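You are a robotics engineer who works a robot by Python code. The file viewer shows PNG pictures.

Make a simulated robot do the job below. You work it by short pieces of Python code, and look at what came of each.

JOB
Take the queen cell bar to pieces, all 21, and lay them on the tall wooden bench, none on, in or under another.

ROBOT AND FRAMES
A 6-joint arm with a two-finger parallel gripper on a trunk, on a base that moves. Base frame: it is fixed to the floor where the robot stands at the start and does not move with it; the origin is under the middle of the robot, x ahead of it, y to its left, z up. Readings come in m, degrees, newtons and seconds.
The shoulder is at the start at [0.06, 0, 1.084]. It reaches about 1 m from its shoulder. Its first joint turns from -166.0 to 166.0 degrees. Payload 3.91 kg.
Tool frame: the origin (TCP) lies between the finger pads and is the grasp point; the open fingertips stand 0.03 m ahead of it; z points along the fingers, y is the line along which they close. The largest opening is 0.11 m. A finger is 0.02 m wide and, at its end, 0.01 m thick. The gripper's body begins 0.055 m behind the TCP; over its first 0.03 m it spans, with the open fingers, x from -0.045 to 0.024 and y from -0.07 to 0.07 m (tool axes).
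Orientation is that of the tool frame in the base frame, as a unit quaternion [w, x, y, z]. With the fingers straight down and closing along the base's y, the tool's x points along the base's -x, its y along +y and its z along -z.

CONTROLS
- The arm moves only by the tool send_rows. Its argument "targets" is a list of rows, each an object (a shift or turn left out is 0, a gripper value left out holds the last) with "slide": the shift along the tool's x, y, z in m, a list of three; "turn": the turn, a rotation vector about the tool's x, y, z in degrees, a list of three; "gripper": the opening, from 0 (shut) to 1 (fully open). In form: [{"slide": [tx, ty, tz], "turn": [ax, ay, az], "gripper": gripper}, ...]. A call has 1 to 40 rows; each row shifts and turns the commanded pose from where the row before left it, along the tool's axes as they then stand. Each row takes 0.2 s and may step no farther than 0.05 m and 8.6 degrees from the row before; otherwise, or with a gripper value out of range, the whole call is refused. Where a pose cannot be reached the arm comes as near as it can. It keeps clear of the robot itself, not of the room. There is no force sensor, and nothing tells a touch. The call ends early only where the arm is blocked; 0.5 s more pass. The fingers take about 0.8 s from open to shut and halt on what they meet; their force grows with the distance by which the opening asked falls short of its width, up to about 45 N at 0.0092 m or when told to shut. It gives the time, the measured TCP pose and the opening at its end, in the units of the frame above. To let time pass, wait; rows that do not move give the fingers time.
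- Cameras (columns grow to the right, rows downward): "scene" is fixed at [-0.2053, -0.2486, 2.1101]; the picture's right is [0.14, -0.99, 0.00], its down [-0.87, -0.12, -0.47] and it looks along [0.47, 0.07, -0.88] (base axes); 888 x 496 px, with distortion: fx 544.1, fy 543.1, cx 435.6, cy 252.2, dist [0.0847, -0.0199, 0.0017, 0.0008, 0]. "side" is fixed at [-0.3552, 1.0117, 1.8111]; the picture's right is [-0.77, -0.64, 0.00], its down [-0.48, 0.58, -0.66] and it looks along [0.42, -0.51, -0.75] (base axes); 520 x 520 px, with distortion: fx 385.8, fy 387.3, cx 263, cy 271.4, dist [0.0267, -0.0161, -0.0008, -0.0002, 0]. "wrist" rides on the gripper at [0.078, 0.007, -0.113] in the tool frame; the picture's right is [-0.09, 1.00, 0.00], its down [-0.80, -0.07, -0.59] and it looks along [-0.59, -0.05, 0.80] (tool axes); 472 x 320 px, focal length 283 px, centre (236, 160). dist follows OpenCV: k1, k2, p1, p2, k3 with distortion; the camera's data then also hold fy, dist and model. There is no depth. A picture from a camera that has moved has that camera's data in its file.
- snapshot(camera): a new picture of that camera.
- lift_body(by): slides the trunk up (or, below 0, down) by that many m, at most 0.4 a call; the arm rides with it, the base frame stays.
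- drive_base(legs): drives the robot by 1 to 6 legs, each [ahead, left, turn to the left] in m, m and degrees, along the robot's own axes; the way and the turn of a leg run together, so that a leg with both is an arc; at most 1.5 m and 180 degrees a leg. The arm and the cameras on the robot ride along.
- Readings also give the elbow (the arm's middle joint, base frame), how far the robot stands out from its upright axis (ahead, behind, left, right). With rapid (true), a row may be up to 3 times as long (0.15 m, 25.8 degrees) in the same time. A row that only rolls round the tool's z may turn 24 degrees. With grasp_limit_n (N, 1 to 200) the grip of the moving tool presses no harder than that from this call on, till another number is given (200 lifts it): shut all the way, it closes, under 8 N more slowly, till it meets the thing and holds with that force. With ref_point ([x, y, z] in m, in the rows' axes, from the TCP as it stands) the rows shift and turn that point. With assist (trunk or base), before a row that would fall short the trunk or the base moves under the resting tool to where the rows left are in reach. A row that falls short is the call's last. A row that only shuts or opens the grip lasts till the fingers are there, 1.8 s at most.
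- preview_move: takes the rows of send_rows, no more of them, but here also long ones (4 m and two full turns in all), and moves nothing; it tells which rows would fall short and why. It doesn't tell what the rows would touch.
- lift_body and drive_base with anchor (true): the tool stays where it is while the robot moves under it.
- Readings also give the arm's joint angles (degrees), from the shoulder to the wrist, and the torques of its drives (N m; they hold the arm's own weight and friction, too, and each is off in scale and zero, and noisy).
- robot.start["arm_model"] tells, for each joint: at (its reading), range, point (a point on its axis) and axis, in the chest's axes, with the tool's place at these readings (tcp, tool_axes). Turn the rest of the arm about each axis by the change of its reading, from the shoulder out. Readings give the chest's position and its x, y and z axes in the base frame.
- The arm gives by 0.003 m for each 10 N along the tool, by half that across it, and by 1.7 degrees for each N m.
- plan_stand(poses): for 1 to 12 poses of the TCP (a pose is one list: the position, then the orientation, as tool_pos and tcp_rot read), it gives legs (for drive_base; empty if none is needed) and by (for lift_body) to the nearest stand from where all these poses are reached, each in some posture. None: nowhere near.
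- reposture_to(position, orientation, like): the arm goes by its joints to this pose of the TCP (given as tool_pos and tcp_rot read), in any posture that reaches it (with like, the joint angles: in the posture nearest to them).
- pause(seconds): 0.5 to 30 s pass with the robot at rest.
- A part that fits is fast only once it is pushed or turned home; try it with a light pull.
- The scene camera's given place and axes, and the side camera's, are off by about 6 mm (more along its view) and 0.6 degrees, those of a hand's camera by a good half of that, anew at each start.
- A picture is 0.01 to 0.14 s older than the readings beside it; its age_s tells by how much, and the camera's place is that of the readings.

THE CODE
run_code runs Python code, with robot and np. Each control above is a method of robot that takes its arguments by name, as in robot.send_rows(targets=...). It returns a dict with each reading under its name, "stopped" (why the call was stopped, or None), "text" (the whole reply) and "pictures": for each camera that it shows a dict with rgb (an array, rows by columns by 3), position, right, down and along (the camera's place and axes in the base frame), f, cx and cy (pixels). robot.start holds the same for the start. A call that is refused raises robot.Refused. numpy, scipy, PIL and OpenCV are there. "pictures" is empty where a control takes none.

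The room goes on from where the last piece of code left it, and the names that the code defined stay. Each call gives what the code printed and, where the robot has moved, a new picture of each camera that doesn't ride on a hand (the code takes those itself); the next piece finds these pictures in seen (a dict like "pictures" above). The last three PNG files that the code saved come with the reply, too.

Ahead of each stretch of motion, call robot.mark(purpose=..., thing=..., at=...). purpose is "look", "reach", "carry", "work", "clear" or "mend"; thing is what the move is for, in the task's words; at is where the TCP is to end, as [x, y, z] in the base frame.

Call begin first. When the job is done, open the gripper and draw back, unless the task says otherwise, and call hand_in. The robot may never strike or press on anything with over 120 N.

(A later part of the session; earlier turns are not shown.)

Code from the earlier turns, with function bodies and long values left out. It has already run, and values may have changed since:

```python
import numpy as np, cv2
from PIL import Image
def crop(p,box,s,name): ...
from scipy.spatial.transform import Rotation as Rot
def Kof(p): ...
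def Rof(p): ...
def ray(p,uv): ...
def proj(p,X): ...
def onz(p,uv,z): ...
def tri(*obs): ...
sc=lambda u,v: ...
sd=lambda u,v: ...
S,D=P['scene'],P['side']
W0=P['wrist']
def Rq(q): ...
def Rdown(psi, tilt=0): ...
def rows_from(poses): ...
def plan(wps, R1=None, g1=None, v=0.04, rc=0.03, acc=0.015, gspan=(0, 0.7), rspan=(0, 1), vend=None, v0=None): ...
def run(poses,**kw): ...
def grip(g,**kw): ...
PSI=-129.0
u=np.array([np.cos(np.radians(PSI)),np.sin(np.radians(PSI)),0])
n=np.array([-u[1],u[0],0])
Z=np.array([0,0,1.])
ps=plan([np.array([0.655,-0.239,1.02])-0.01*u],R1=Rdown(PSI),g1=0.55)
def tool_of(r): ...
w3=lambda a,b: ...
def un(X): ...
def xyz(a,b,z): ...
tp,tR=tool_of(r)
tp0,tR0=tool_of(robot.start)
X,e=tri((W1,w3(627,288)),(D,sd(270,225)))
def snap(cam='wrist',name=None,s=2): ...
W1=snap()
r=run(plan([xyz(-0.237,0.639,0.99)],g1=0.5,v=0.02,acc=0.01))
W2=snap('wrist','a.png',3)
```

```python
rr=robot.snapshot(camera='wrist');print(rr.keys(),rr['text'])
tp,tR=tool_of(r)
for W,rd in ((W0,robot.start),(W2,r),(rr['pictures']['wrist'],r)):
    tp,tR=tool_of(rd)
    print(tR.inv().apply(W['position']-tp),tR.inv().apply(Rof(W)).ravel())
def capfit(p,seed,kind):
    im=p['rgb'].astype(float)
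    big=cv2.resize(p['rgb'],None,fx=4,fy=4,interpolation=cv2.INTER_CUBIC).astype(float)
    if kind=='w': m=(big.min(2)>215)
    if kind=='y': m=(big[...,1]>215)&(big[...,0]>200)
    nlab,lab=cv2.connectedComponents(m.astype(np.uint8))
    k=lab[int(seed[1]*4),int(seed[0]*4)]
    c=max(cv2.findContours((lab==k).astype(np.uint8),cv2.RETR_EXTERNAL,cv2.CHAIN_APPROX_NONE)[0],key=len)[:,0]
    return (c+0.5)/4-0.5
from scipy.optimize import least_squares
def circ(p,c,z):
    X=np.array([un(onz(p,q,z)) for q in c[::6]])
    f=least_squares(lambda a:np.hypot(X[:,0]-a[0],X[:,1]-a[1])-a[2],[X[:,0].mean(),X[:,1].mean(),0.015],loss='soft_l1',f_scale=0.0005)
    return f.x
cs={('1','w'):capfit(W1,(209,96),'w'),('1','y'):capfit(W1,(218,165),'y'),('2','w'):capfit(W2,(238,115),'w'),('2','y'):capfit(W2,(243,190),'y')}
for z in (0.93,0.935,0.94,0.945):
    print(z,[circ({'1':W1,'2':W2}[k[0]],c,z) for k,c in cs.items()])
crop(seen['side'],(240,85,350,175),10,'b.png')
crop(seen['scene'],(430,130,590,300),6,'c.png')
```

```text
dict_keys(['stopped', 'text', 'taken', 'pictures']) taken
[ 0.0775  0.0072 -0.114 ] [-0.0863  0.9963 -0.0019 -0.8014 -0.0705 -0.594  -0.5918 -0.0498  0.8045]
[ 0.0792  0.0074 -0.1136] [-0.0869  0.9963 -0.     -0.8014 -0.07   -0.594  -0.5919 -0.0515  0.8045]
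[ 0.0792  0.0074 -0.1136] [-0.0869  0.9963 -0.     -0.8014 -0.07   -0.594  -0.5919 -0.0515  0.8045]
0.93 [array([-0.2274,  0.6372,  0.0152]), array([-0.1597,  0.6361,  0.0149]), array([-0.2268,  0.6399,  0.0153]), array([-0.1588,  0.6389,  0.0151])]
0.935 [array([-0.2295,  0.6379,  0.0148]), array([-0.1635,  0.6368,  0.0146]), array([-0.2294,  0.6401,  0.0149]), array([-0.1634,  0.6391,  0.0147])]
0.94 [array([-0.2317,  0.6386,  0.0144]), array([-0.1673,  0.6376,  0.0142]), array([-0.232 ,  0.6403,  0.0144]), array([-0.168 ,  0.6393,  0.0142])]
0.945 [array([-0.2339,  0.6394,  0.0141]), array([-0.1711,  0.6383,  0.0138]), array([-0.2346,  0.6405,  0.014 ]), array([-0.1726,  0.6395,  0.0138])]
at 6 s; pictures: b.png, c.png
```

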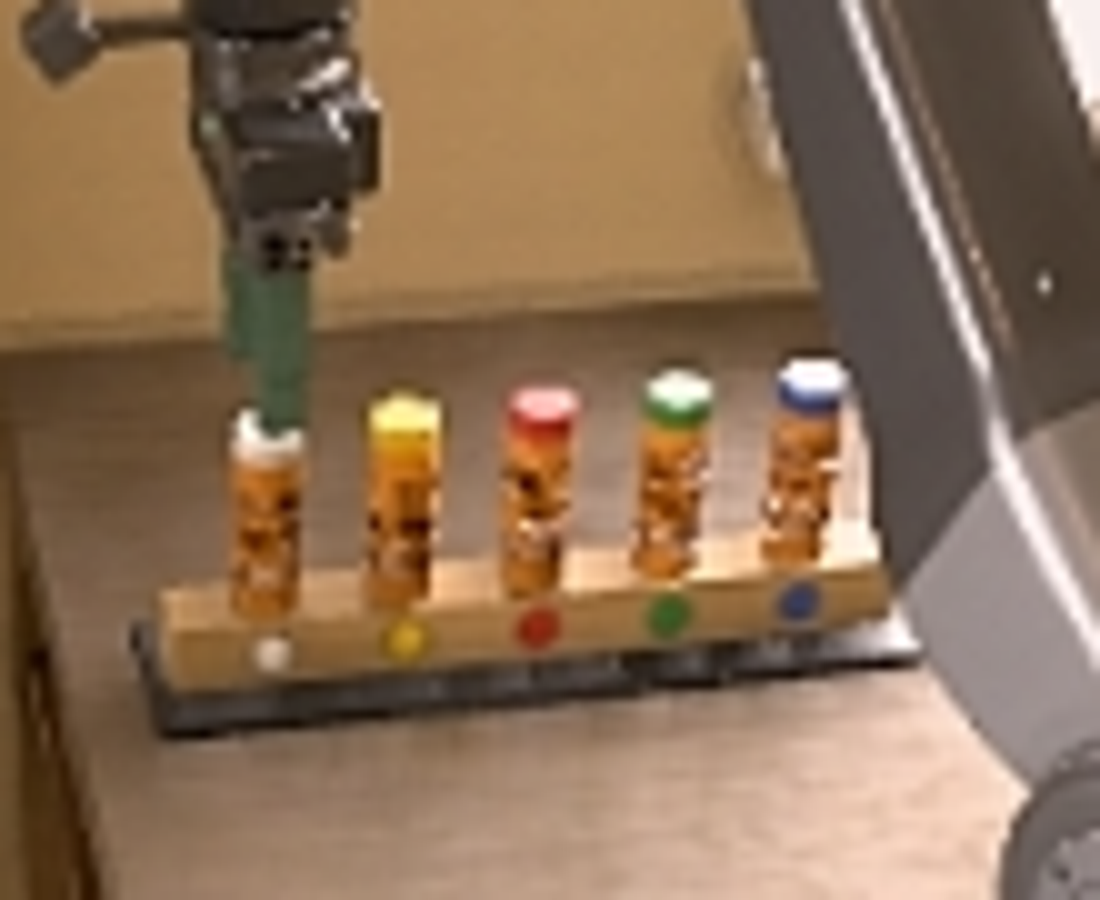

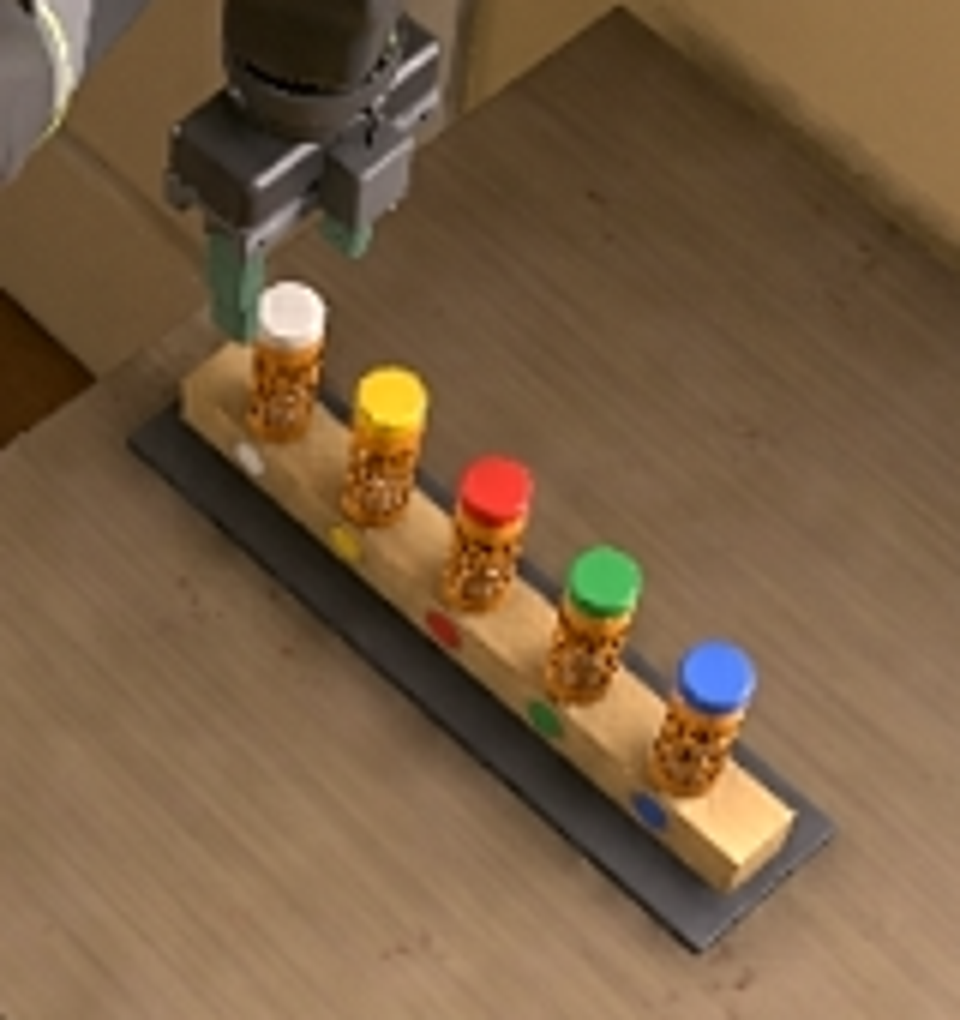

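```python
CT=np.array([0.0785,0.007,-0.1137]);
CR=tR.inv().apply(Rof(W2)); CR=Rot.from_matrix(CR).as_matrix()
def adj(p,x):
    q=dict(p);R=Rof(p);R=Rot.from_matrix(R).as_matrix()
    q['position']=p['position']+R.T@x[:3]
    R2=Rot.from_rotvec(x[3:6]).as_matrix()@R
    q['right'],q['down'],q['along']=R2;return q
def toolfromcam(p):
    R=Rot.from_matrix(Rof(p).T@CR);return p['position']-R.apply(CT),R
w6=lambda a,b,o=(0,60):(o[0]+a/6-0.5,o[1]+b/6-0.5)
w3=lambda a,b:(a/3-0.5,b/3-0.5)
# camera keys: S,D,W*; points by name
OBS=[]
for nm,a,b in [('c0',(338,152),(270,226)),('c1',(457,250),(405,212)),('c2',(580,355),(543,203)),('c3',(706,462),(678,188)),('c4',(836,572),(813,175)),
  ('d0',(290,325),(272,455)),('d1',(402,422),(406,440)),('d2',(517,522),(538,428)),('d3',(635,628),(668,413)),('d4',(757,735),(797,401)),
  ('baseFL',(148,305),(160,530)),('baseFR',(815,895),(928,452)),('barTopFL',(212,237),(165,430)),('barTopFR',(860,797),(897,362))]:
    OBS+= [('S',S,nm,sc(*a),0.5),('D',D,nm,sd(*b),0.5)]
OBS+=[('W',W0,'c0',w6(175,668),0.7),('W',W0,'d0',w6(397,405),0.7),('W',W0,'d1',w6(155,287),0.7),('W',W0,'baseFL',w6(645,400),1.2),
      ('W',W1,'barTopFL',w3(566,22),1),('W',W2,'barTopFL',w3(630,32),1),('W',W1,'barTopBL',w3(696,10),1),('W',W2,'barTopBL',w3(775,22),1),('S',S,'barTopBL',sc(280,183),0.8),
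      ('S',S,'barTopBR',sc(928,738),0.6),('D',D,'barTopBR',sd(878,322),1),
      ('S',S,'corner',(378,244),1),('D',D,'corner',(254.5,192),1),('W',W0,'corner',(198.5,20),1)]
for k,c in cs.items():
    W={'1':W1,'2':W2}[k[0]];a=circ(W,c,0.94)
    OBS.append(('W',W,'c0' if k[1]=='w' else 'c1',proj(W,xyz(a[0],a[1],0.94))[0],0.5))
FIN=[(W0,0.11,[(273/2-.5,242/2-.5),(290/2-.5,292/2-.5),(681/2-.5,207/2-.5),(673/2-.5,268/2-.5)]),
     (W1,0.0603,[w3(541,352),w3(562,435),w3(882,323),w3(878,412)]),
     (W2,0.0551,[w3(553,351),w3(574,433),w3(868,324),w3(865,410)])]
def BA(OBS,verbose=True):
    names=sorted({o[2] for o in OBS})
    X0=[tri(*[(o[1],o[3]) for o in OBS if o[2]==nm])[0] for nm in names]
    def res(x):
        cam={'S':x[:6],'D':x[6:12],'W':x[12:18]};hw,dw=x[18:20];X=dict(zip(names,x[20:].reshape(-1,3)));R=[]
        for k,p,nm,uv,s in OBS: R+=list((proj(adj(p,cam[k]),X[nm])[0]-uv)/s)
        for p,w,pts in FIN:
            tp,tR=toolfromcam(p);h=w/2+dw
            Q=tp+tR.apply([[hw,-h,.03],[-hw,-h,.03],[hw,h,.03],[-hw,h,.03]])
            R+=list(((proj(adj(p,cam['W']),Q)-np.array(pts))/2).ravel())
        for k,sp,sr in(('S',0.007,0.0105),('D',0.007,0.0105),('W',0.003,0.006)):
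            R+=list(cam[k][:3]/sp)+list(cam[k][3:]/sr)
        R+=[(hw-0.009)/0.002,(dw-0.0005)/0.001]
        for i in range(1,5):
            for t in 'cd': R.append((X[t+str(i)][2]-X[t+'0'][2])/0.0005)
        for t in('barTopBL','barTopBR','barTopFR'): R.append((X[t][2]-X['barTopFL'][2])/0.0005)
        return np.array(R)
    f=least_squares(res,np.r_[np.zeros(18),0.009,0,np.ravel(X0)],loss='soft_l1',x_scale=0.01)
    x=f.x;cov=np.linalg.inv(f.jac.T@f.jac);sg=np.sqrt(np.diag(cov))
    if verbose:
        print('cost',f.cost,'\nS',x[:6],'\nD',x[6:12],'\nW',x[12:20])
        for i,nm in enumerate(names): print(nm,un(x[20+3*i:23+3*i]),sg[20+3*i:23+3*i])
    return x,dict(zip(names,x[20:].reshape(-1,3)))
cx,XP=BA(OBS)
```

```text
cost 12.96172391286246 
S [-0.0023 -0.0002 -0.0013 -0.0072  0.0143 -0.0123] 
D [ 0.0001  0.0013 -0.0002  0.0017 -0.0032  0.0069] 
W [-0.0015 -0.0026  0.0024 -0.003  -0.0025 -0.0023  0.0091  0.0009]
barTopBL [-0.2818  0.6586  0.8552] [0.0009 0.001  0.0032]
barTopBR [0.0602 0.6533 0.8553] [0.0033 0.0028 0.0032]
barTopFL [-0.2824  0.6213  0.8553] [0.0009 0.001  0.0032]
barTopFR [0.0589 0.6173 0.8553] [0.0028 0.0027 0.0032]
baseFL [-0.2904  0.5941  0.8243] [0.0024 0.0016 0.0038]
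baseFR [0.0683 0.589  0.8262] [0.0031 0.003  0.0043]
c0 [-0.2351  0.639   0.9405] [0.0008 0.0009 0.0022]
c1 [-0.1728  0.6382  0.9406] [0.0012 0.0011 0.0022]
c2 [-0.1106  0.6375  0.9404] [0.002  0.0016 0.0022]
c3 [-0.0487  0.6367  0.9405] [0.0023 0.0018 0.0022]
c4 [0.0131 0.6357 0.9405] [0.0026 0.0021 0.0022]
corner [-0.3386  0.3621  0.8125] [0.0022 0.0018 0.0067]
d0 [-0.2356  0.6197  0.842 ] [0.0016 0.0015 0.0028]
d1 [-0.1731  0.619   0.842 ] [0.0016 0.0016 0.0028]
d2 [-0.1113  0.6183  0.842 ] [0.0022 0.0019 0.0028]
d3 [-0.0489  0.617   0.842 ] [0.0024 0.0022 0.0028]
d4 [0.0129 0.616  0.842 ] [0.0027 0.0025 0.0028]
at 6 s; pictures: none, as the robot has not moved
```

```python
def A(p,k='W'): return adj(p,{'S':cx[:6],'D':cx[6:12],'W':cx[12:18]}[k])
def overlay(p,circles,box,s,name,pts=()):
    im=np.array(Image.fromarray(p['rgb']).crop(box).resize(((box[2]-box[0])*s,(box[3]-box[1])*s),Image.BICUBIC))
    cols=[(255,0,0),(0,255,0),(0,0,255),(255,0,255),(0,255,255),(255,255,0)]
    for i,(c,rad) in enumerate(circles):
        t=np.linspace(0,2*np.pi,48);X=np.array(c)+rad*np.c_[np.cos(t),np.sin(t),0*t]
        q=(proj(p,X)+0.5-box[:2])*s
        for a in q: cv2.circle(im,(int(a[0]),int(a[1])),1,cols[i%6],-1)
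    for X in pts:
        a=(proj(p,X)[0]+0.5-box[:2])*s;cv2.drawMarker(im,(int(a[0]),int(a[1])),(255,0,0),cv2.MARKER_CROSS,10)
    Image.fromarray(im).save(name)
c0,c1=XP['c0'],XP['c1']
cir=[(c0,0.0145),(c0-0.012*Z,0.0145),(c0-0.085*Z,0.0145),(c1,0.0145),(c1-0.012*Z,0.0145)]
overlay(A(W2),cir,(190,30,290,215),7,'a.png')
overlay(A(W0),cir,(0,90,100,190),10,'b.png')
```

```text
at 6 s; pictures: a.png, b.png
```

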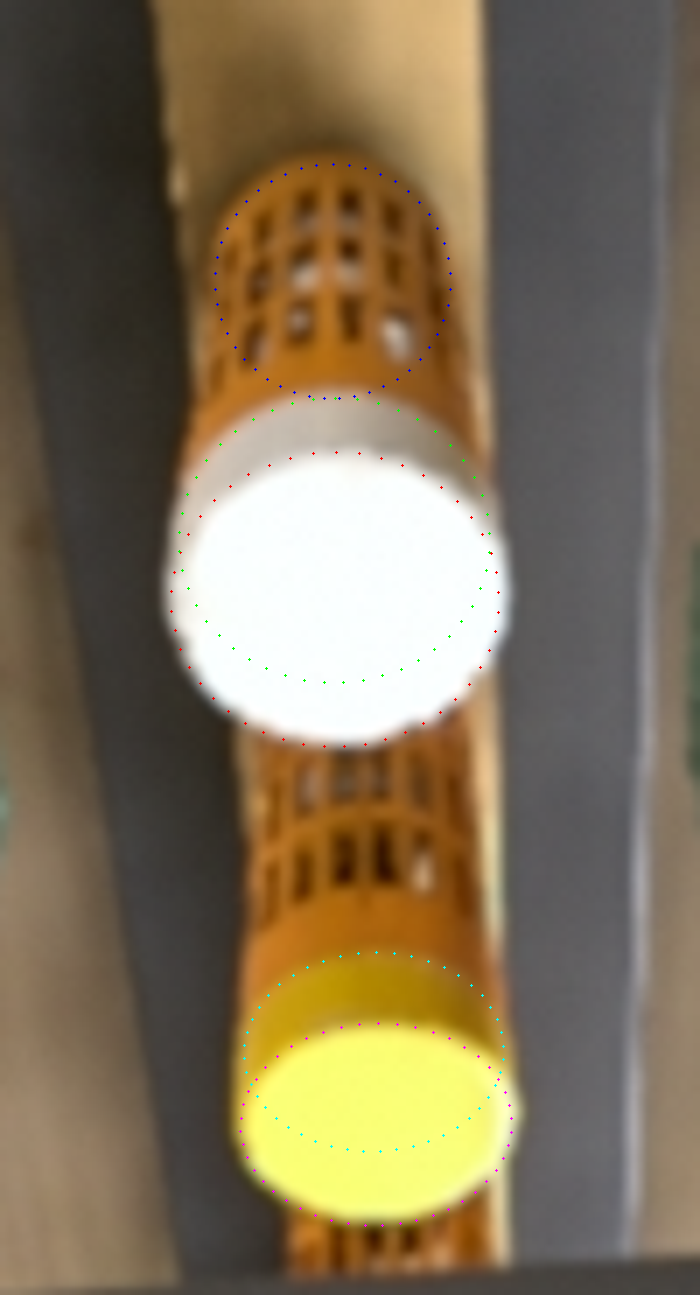

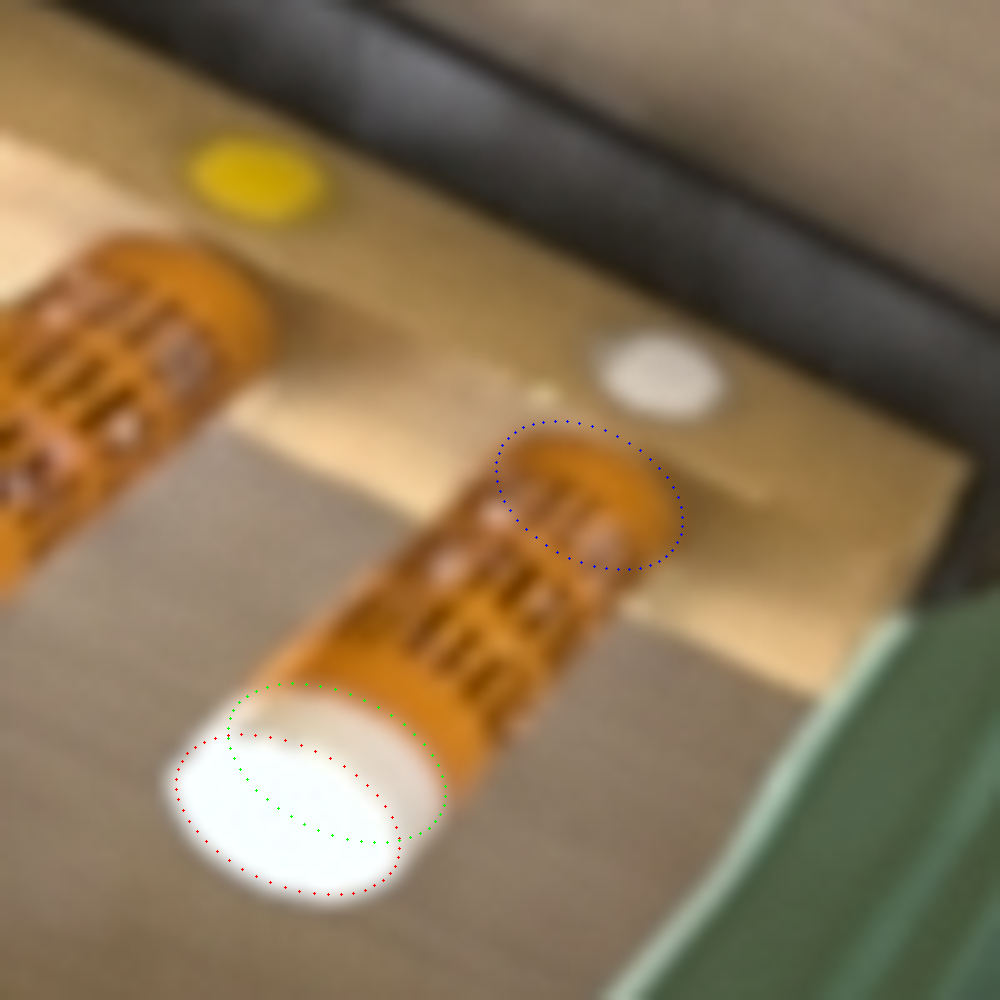

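```python
RB=Rdown(-129.7)
def site(i,z): return xyz(-0.235+0.062*i,0.6395-0.0008*i,z)
robot.mark(purpose='reach',thing='white cap',at=list(site(0,0.962)))
r=run(plan([site(0,0.9625)],R1=RB,v=0.015,acc=0.008))
W3=snap('wrist','a.png',3)
print(un(toolfromcam(W3)[0]))
```

```text
t6.9 pos [ 0.6454 -0.2187  0.9628] err mm [0.5 1.1 0.3] deg [0.31 0.15 0.27] w 0.0551 tq [0.06, -32.48, -0.18, -5.99, -1.02, 0.0, -0.17] 
[-0.2361  0.6383  0.9625]
at 7 s; pictures: scene, side, a.png
```

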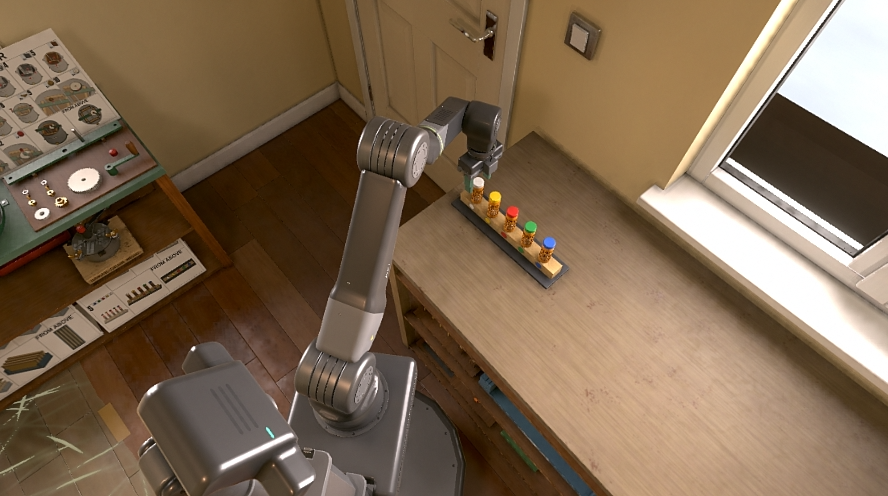

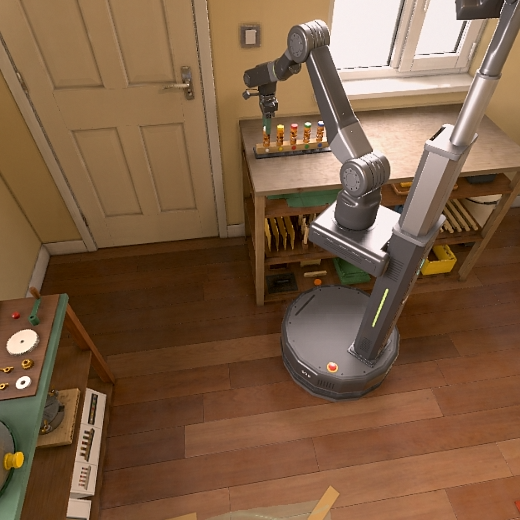

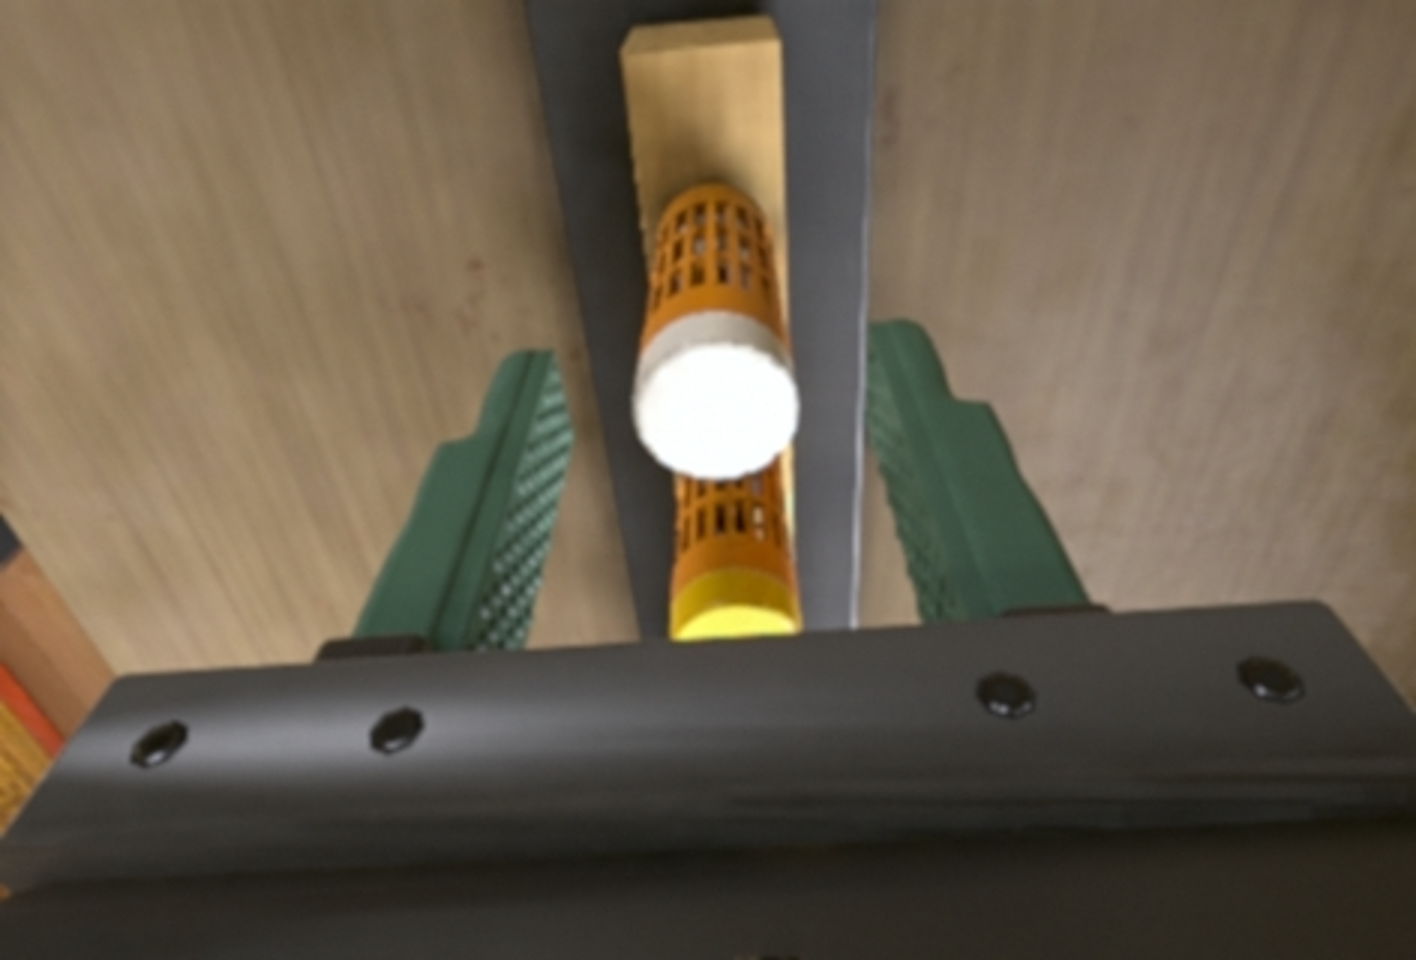

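```python
r=grip(0.0,grasp_limit_n=25)
W4=snap('wrist');crop(W4,(160,0,320,220),5,'a.png')
for z in (0.935,0.94,0.945):
    print(z,circ(A(W3),capfit(W3,(238,136),'w'),z),circ(A(W2),cs[('2','w')],z),circ(A(W1),cs[('1','w')],z))
```

```text
t8.9 pos [ 0.6454 -0.219   0.963 ] err mm [0.5 0.8 0.5] deg [0.21 0.1  0.27] w 0.0278 tq [-0.78, -32.56, -0.44, -6.36, -0.93, 0.13, 0.0] 
0.935 [-0.2301  0.6383  0.0147] [-0.2325  0.6393  0.0145] [-0.2325  0.6377  0.0145]
0.94 [-0.2332  0.6386  0.0141] [-0.2351  0.6395  0.0141] [-0.2346  0.6384  0.0141]
0.945 [-0.2363  0.6388  0.0136] [-0.2377  0.6397  0.0136] [-0.2367  0.6391  0.0138]
at 9 s; pictures: scene, side, a.png
```

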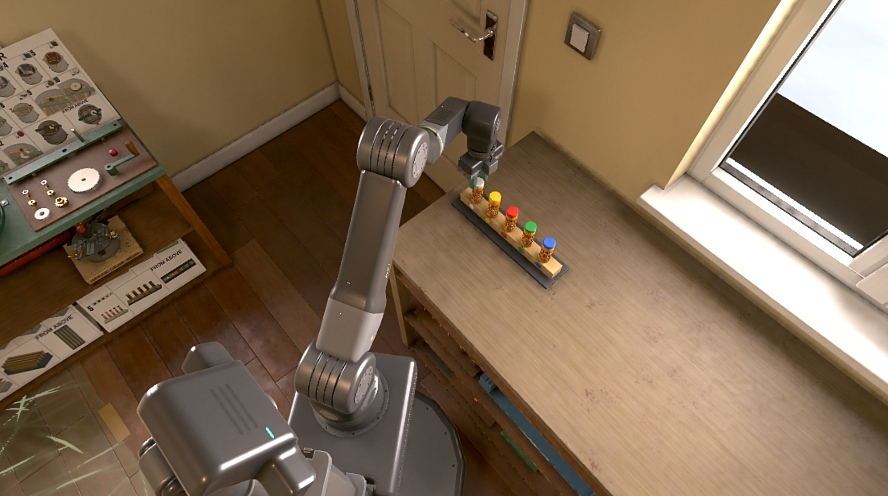

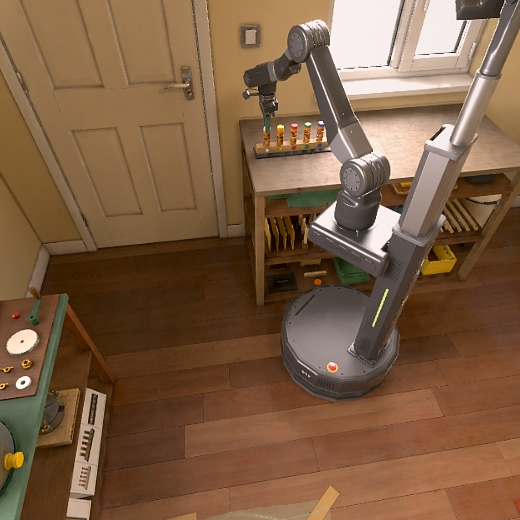

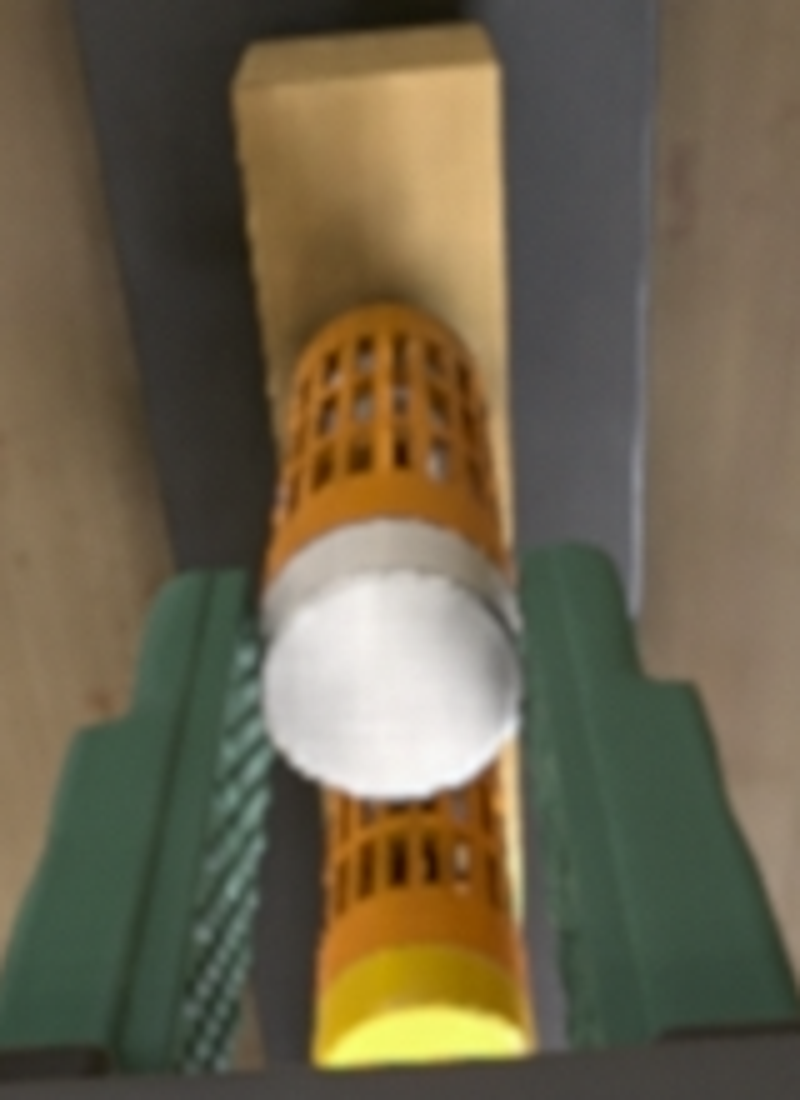

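```python
robot.mark(purpose='work',thing='white cap, pulled off its cage',at=list(site(0,0.98)))
r=run(plan([site(0,0.978)],v=0.005,acc=0.004))
W5=snap('wrist');crop(W5,(160,0,320,220),5,'a.png')
crop(snap('side'),(240,85,350,175),10,'b.png')
```

```text
t10.1 pos [ 0.6463 -0.2192  0.9786] err mm [1.4 0.6 0.6] deg [0.21 0.1  0.27] w 0.0278 tq [-0.63, -32.64, -0.12, -6.39, -1.07, 0.09, -0.07]
at 10 s; pictures: scene, side, a.png, b.png
```

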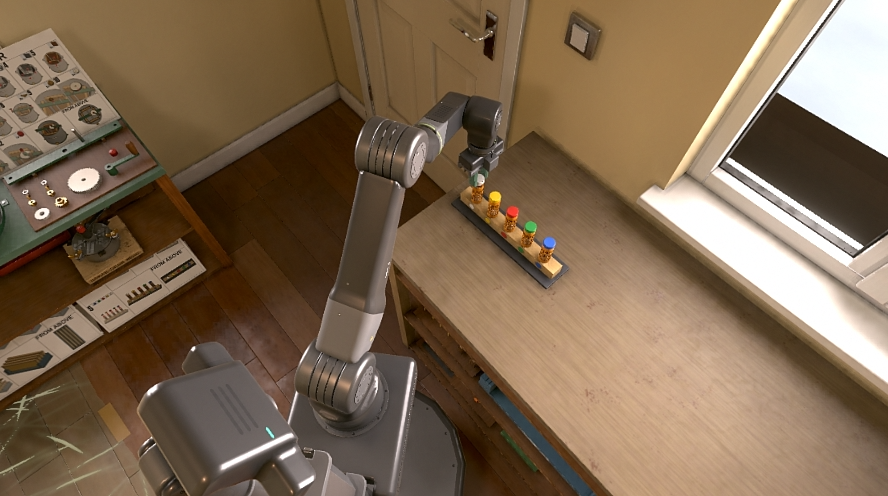

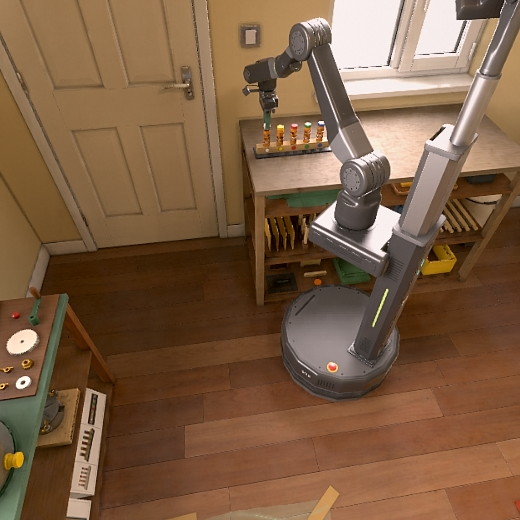

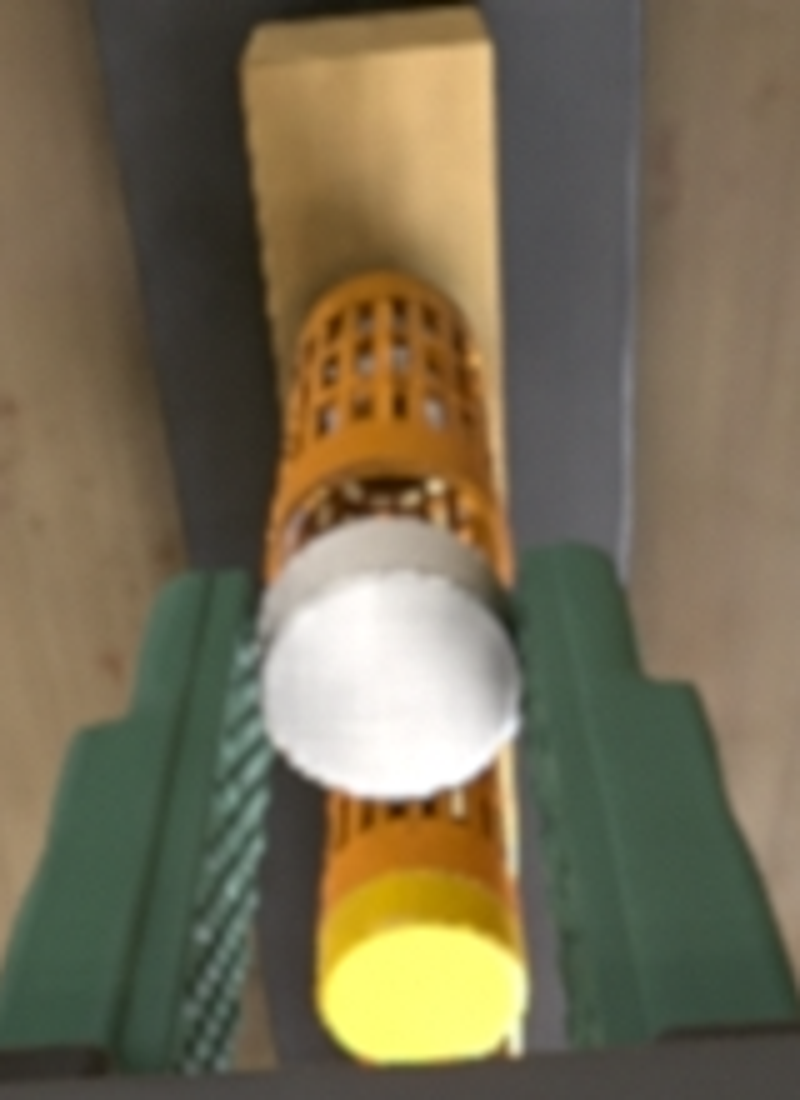

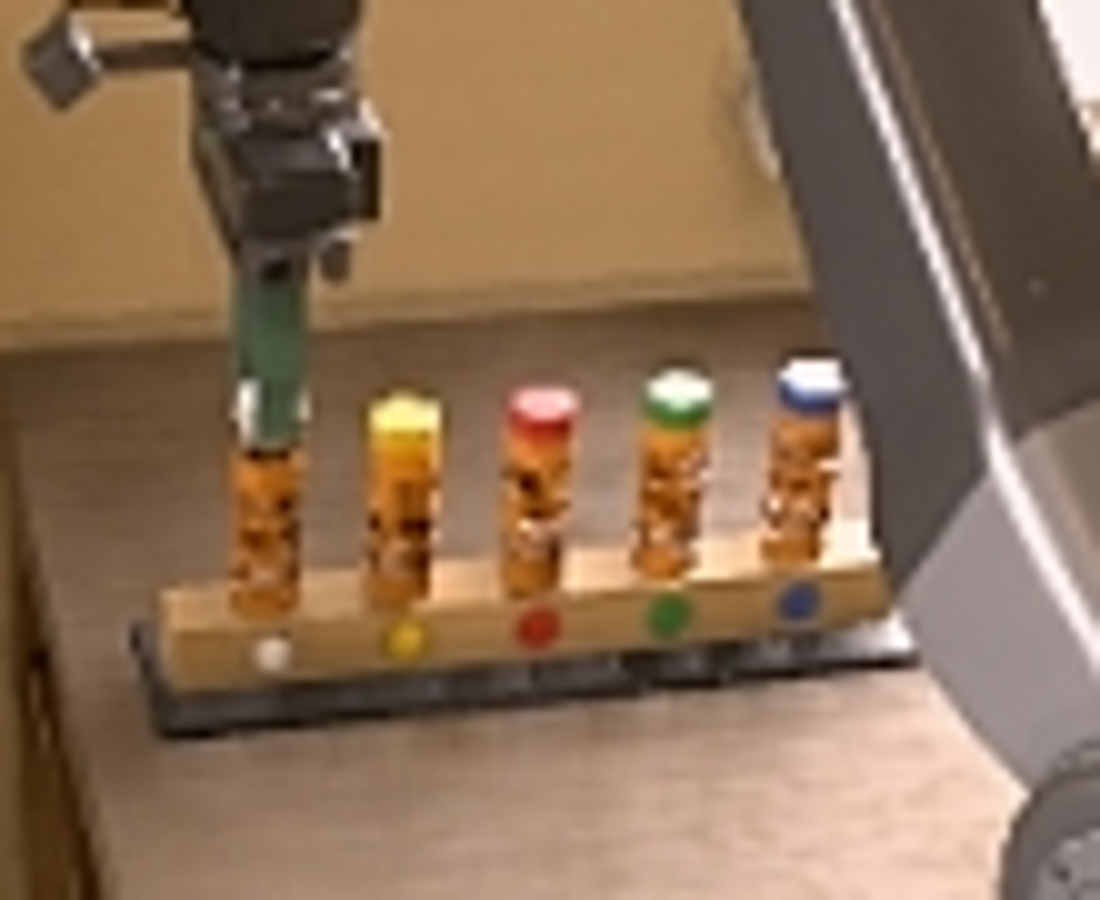

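```python
for uv in [(378,244),(534,131),(610,495),(888,440),(640,215),(500,375)]:
    print(uv,un(onz(A(S,'S'),uv,0.82)))
for uv in [(254.5,192),(240,120),(519,165),(478,105)]:
    print('side',uv,un(onz(A(D,'D'),uv,0.82)))
for W,uv in ((W1,w3(65,478)),(W1,w3(180,665)),(W2,w3(55,505)),(W2,w3(160,668))): print(un(onz(A(W),uv,0.82)))
for a,b in [(-0.235,0.43),(-0.235,0.75),(0.013,0.75),(0.013,0.43),(0.3,0.6)]:
    print(a,b,robot.preview_move(targets=rows_from([(xyz(a,b,1.05),RB,None),(xyz(a,b,0.86),RB,None)]))['text'])
```

```text
(378, 244) [-0.3331  0.3605  0.82  ]
(534, 131) [-0.3056  0.9596  0.82  ]
(610, 495) [0.4771 0.3228 0.82  ]
(888, 440) [0.7991 0.845  0.82  ]
(640, 215) [0.097  0.9424 0.82  ]
(500, 375) [0.1439 0.3393 0.82  ]
side (254.5, 192) [-0.3398  0.3562  0.82  ]
side (240, 120) [-0.3067  0.9461  0.82  ]
side (519, 165) [0.8467 0.3216 0.82  ]
side (478, 105) [0.9733 0.8629 0.82  ]
[-0.1158  0.355   0.82  ]
[0.0091 0.3502 0.82  ]
[-0.125   0.3565  0.82  ]
[-0.0253  0.3534  0.82  ]
-0.235 0.43 every row is in reach
-0.235 0.75 every row is in reach
0.013 0.75 every row is in reach
0.013 0.43 every row is in reach
0.3 0.6 every row is in reach
at 10 s; pictures: scene, side
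```

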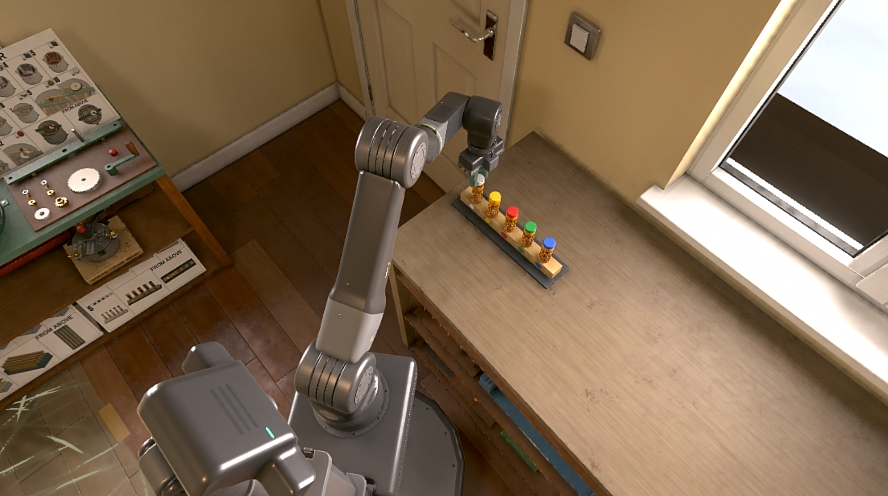

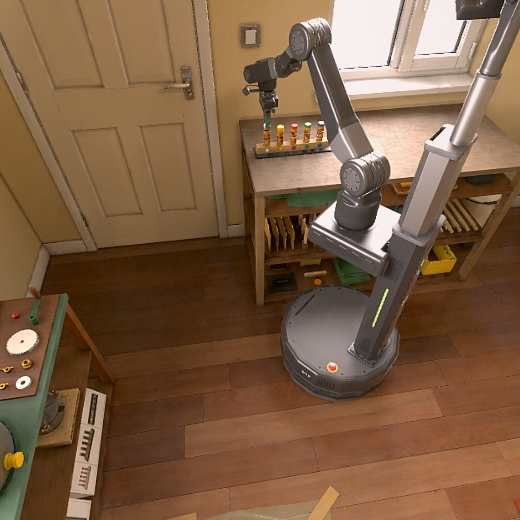

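```python
robot.mark(purpose='carry',thing='white cap',at=list(xyz(-0.235,0.425,0.855)))
r=run(plan([site(0,1.005),xyz(-0.235,0.53,0.99),xyz(-0.235,0.425,0.94),xyz(-0.235,0.425,0.885)],v=0.04,rc=0.04))
W6=snap('wrist','a.png',3)
crop(snap('side'),(240,120,320,200),12,'b.png')
```

```text
t13.0 pos [ 0.4779 -0.0856  0.884 ] err mm [-0.3 -0.8 -1. ] deg [0.21 0.1  0.27] w 0.0278 tq [-0.11, -24.25, -0.47, -2.81, -0.55, -0.11, -0.12]
at 13 s; pictures: scene, side, a.png, b.png
```

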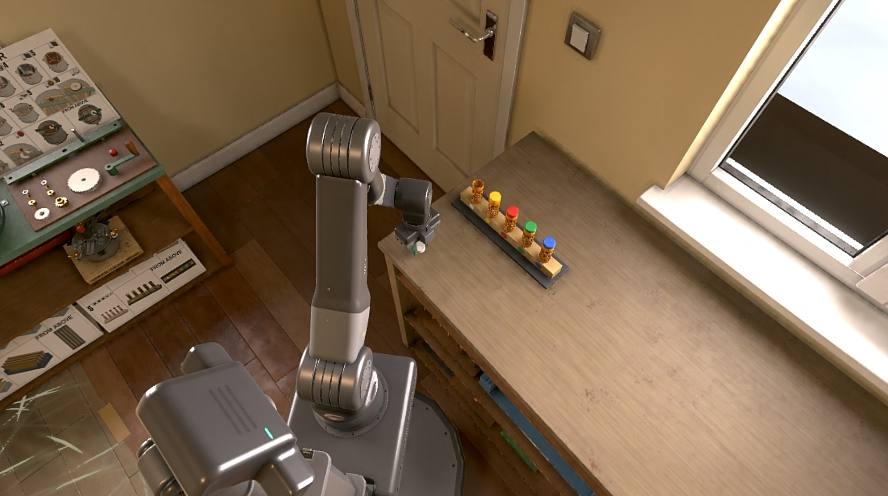

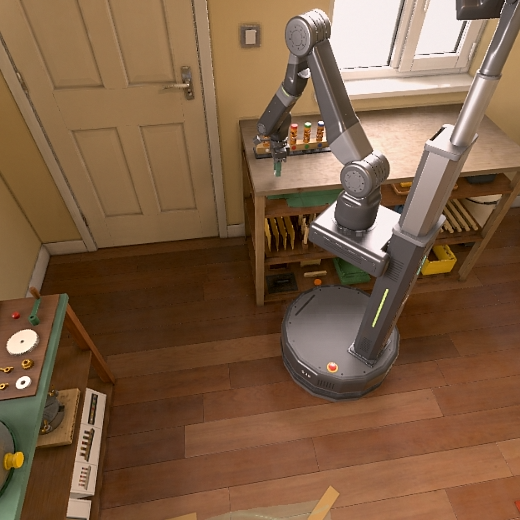

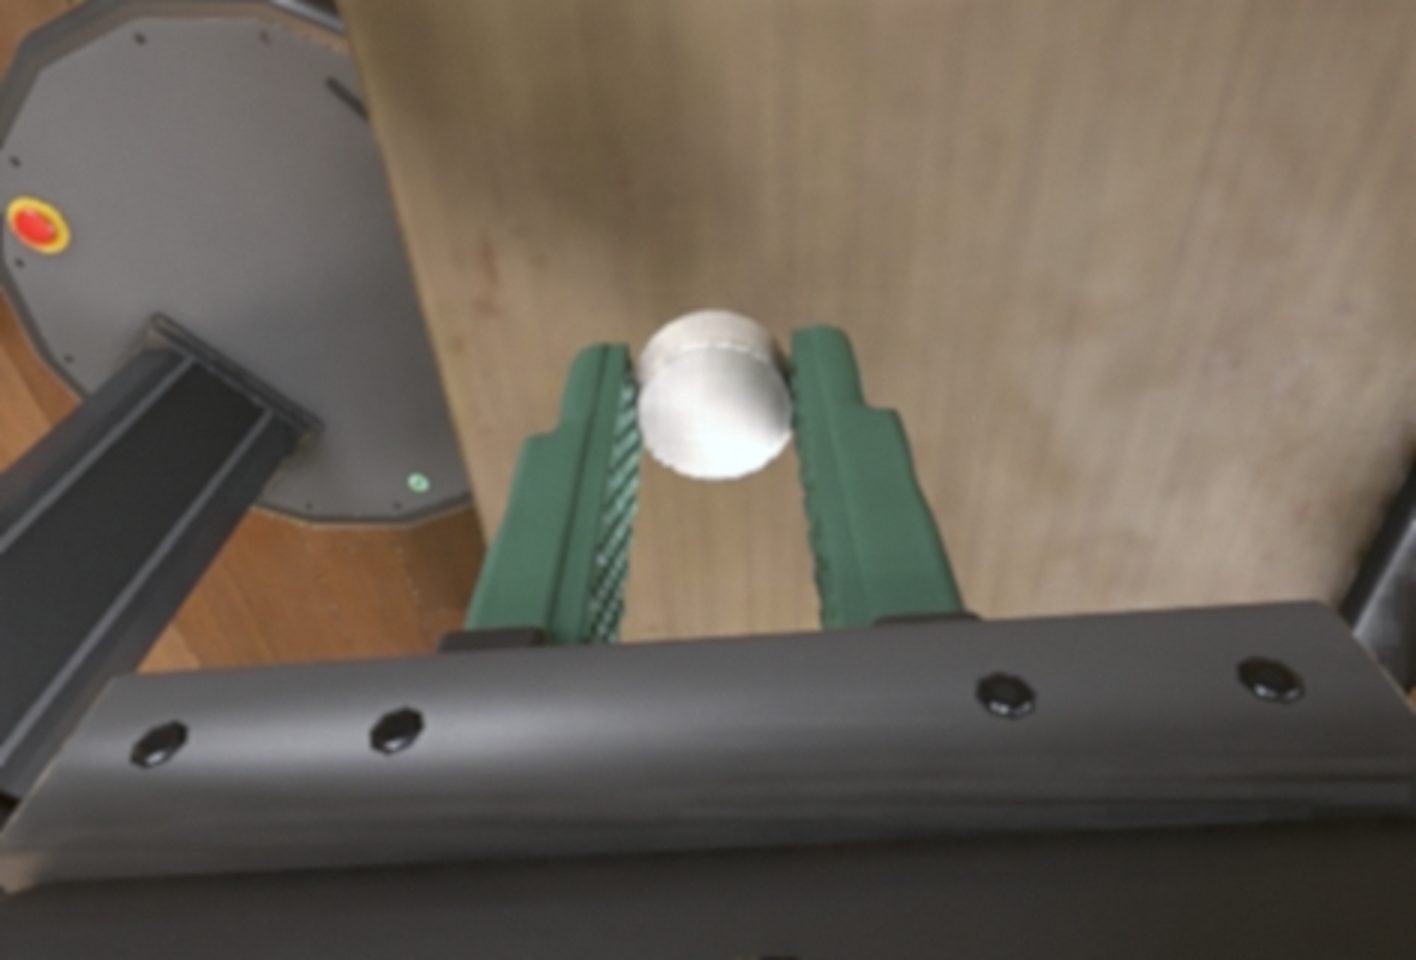

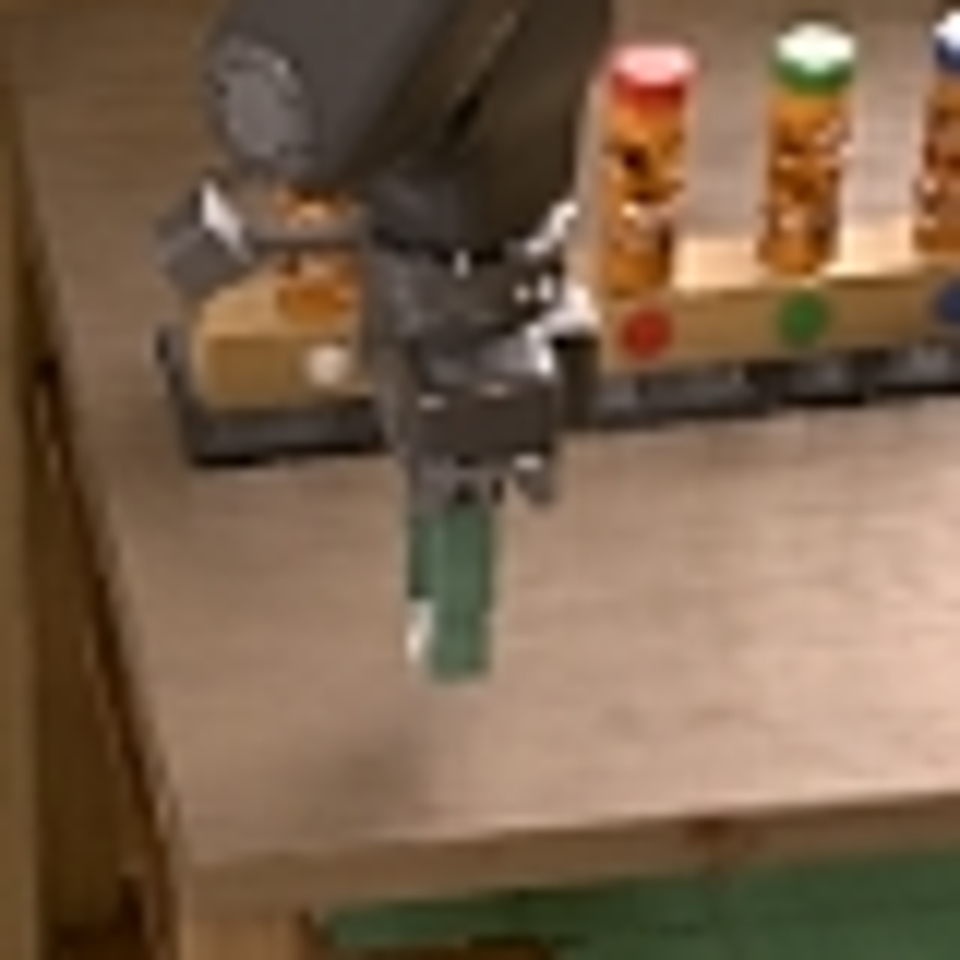

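```python
def ortho(p,z,ur,nr,res=0.001):
    U,N=np.meshgrid(np.arange(*ur,res),np.arange(*nr,res),indexing='ij')
    X=U[...,None]*u+N[...,None]*n+z*Z
    q=proj(p,X.reshape(-1,3)).reshape(*U.shape,2).astype(np.float32)
    return cv2.remap(p['rgb'],q[...,0],q[...,1],cv2.INTER_CUBIC)
def hp(im):
    g=np.log(im.astype(float).mean(2)+5);return cv2.GaussianBlur(g,(0,0),1.0)-cv2.GaussianBlur(g,(0,0),5)
for Wa in (W1,W2,W3):
    sc_=[]
    zs=np.arange(0.805,0.835,0.001)
    for z in zs:
        a=hp(ortho(A(Wa),z,(-0.27,-0.19),(0.475,0.56)));b=hp(ortho(A(W6),z,(-0.27,-0.19),(0.475,0.56)))
        sc_.append(np.corrcoef(a.ravel(),b.ravel())[0,1])
    print(zs[np.argmax(sc_)],np.round(sc_,2))
for z in (0.815,0.82,0.825):
    print(z,[un(onz(A(W),uv,z))[:2] for W,uv in ((W6,w3(350,50)),(W6,w3(485,530)),(W2,w3(55,505)),(W2,w3(160,668)))])
Image.fromarray(np.hstack([ortho(A(W),0.82,(-0.3,-0.1),(0.33,0.62),0.0005) for W in (W2,W6)])).save('a.png')
crop(snap('scene'),(380,200,460,280),12,'b.png')
```

```text
0.8210000000000001 [ 0.1   0.05 -0.01 -0.07 -0.12 -0.15 -0.14 -0.12 -0.11 -0.11 -0.15 -0.17 -0.15 -0.04  0.15  0.36  0.47  0.23  0.05 -0.01 -0.02  0.02  0.07  0.13
  0.17  0.18  0.18  0.16  0.15  0.13]
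0.8200000000000001 [-0.02 -0.08 -0.13 -0.16 -0.15 -0.14 -0.13 -0.13 -0.16 -0.19 -0.18 -0.09  0.07  0.27  0.43  0.46  0.34  0.09  0.02  0.03  0.08  0.12  0.16  0.18
  0.17  0.16  0.14  0.12  0.1   0.07]
0.8210000000000001 [ 0.12  0.06 -0.01 -0.08 -0.13 -0.16 -0.15 -0.13 -0.11 -0.12 -0.16 -0.18 -0.15 -0.01  0.2   0.41  0.47  0.22  0.06  0.01  0.02  0.06  0.11  0.15
  0.17  0.17  0.16  0.14  0.12  0.1 ]
0.815 [array([-0.2912,  0.3601]), array([-0.1722,  0.356 ]), array([-0.1216,  0.3514]), array([-0.02  ,  0.3482])]
0.82 [array([-0.2919,  0.3621]), array([-0.1761,  0.3581]), array([-0.125 ,  0.3565]), array([-0.0253,  0.3534])]
0.825 [array([-0.2925,  0.3641]), array([-0.1801,  0.3602]), array([-0.1285,  0.3617]), array([-0.0305,  0.3587])]
at 13 s; pictures: a.png, b.png
```

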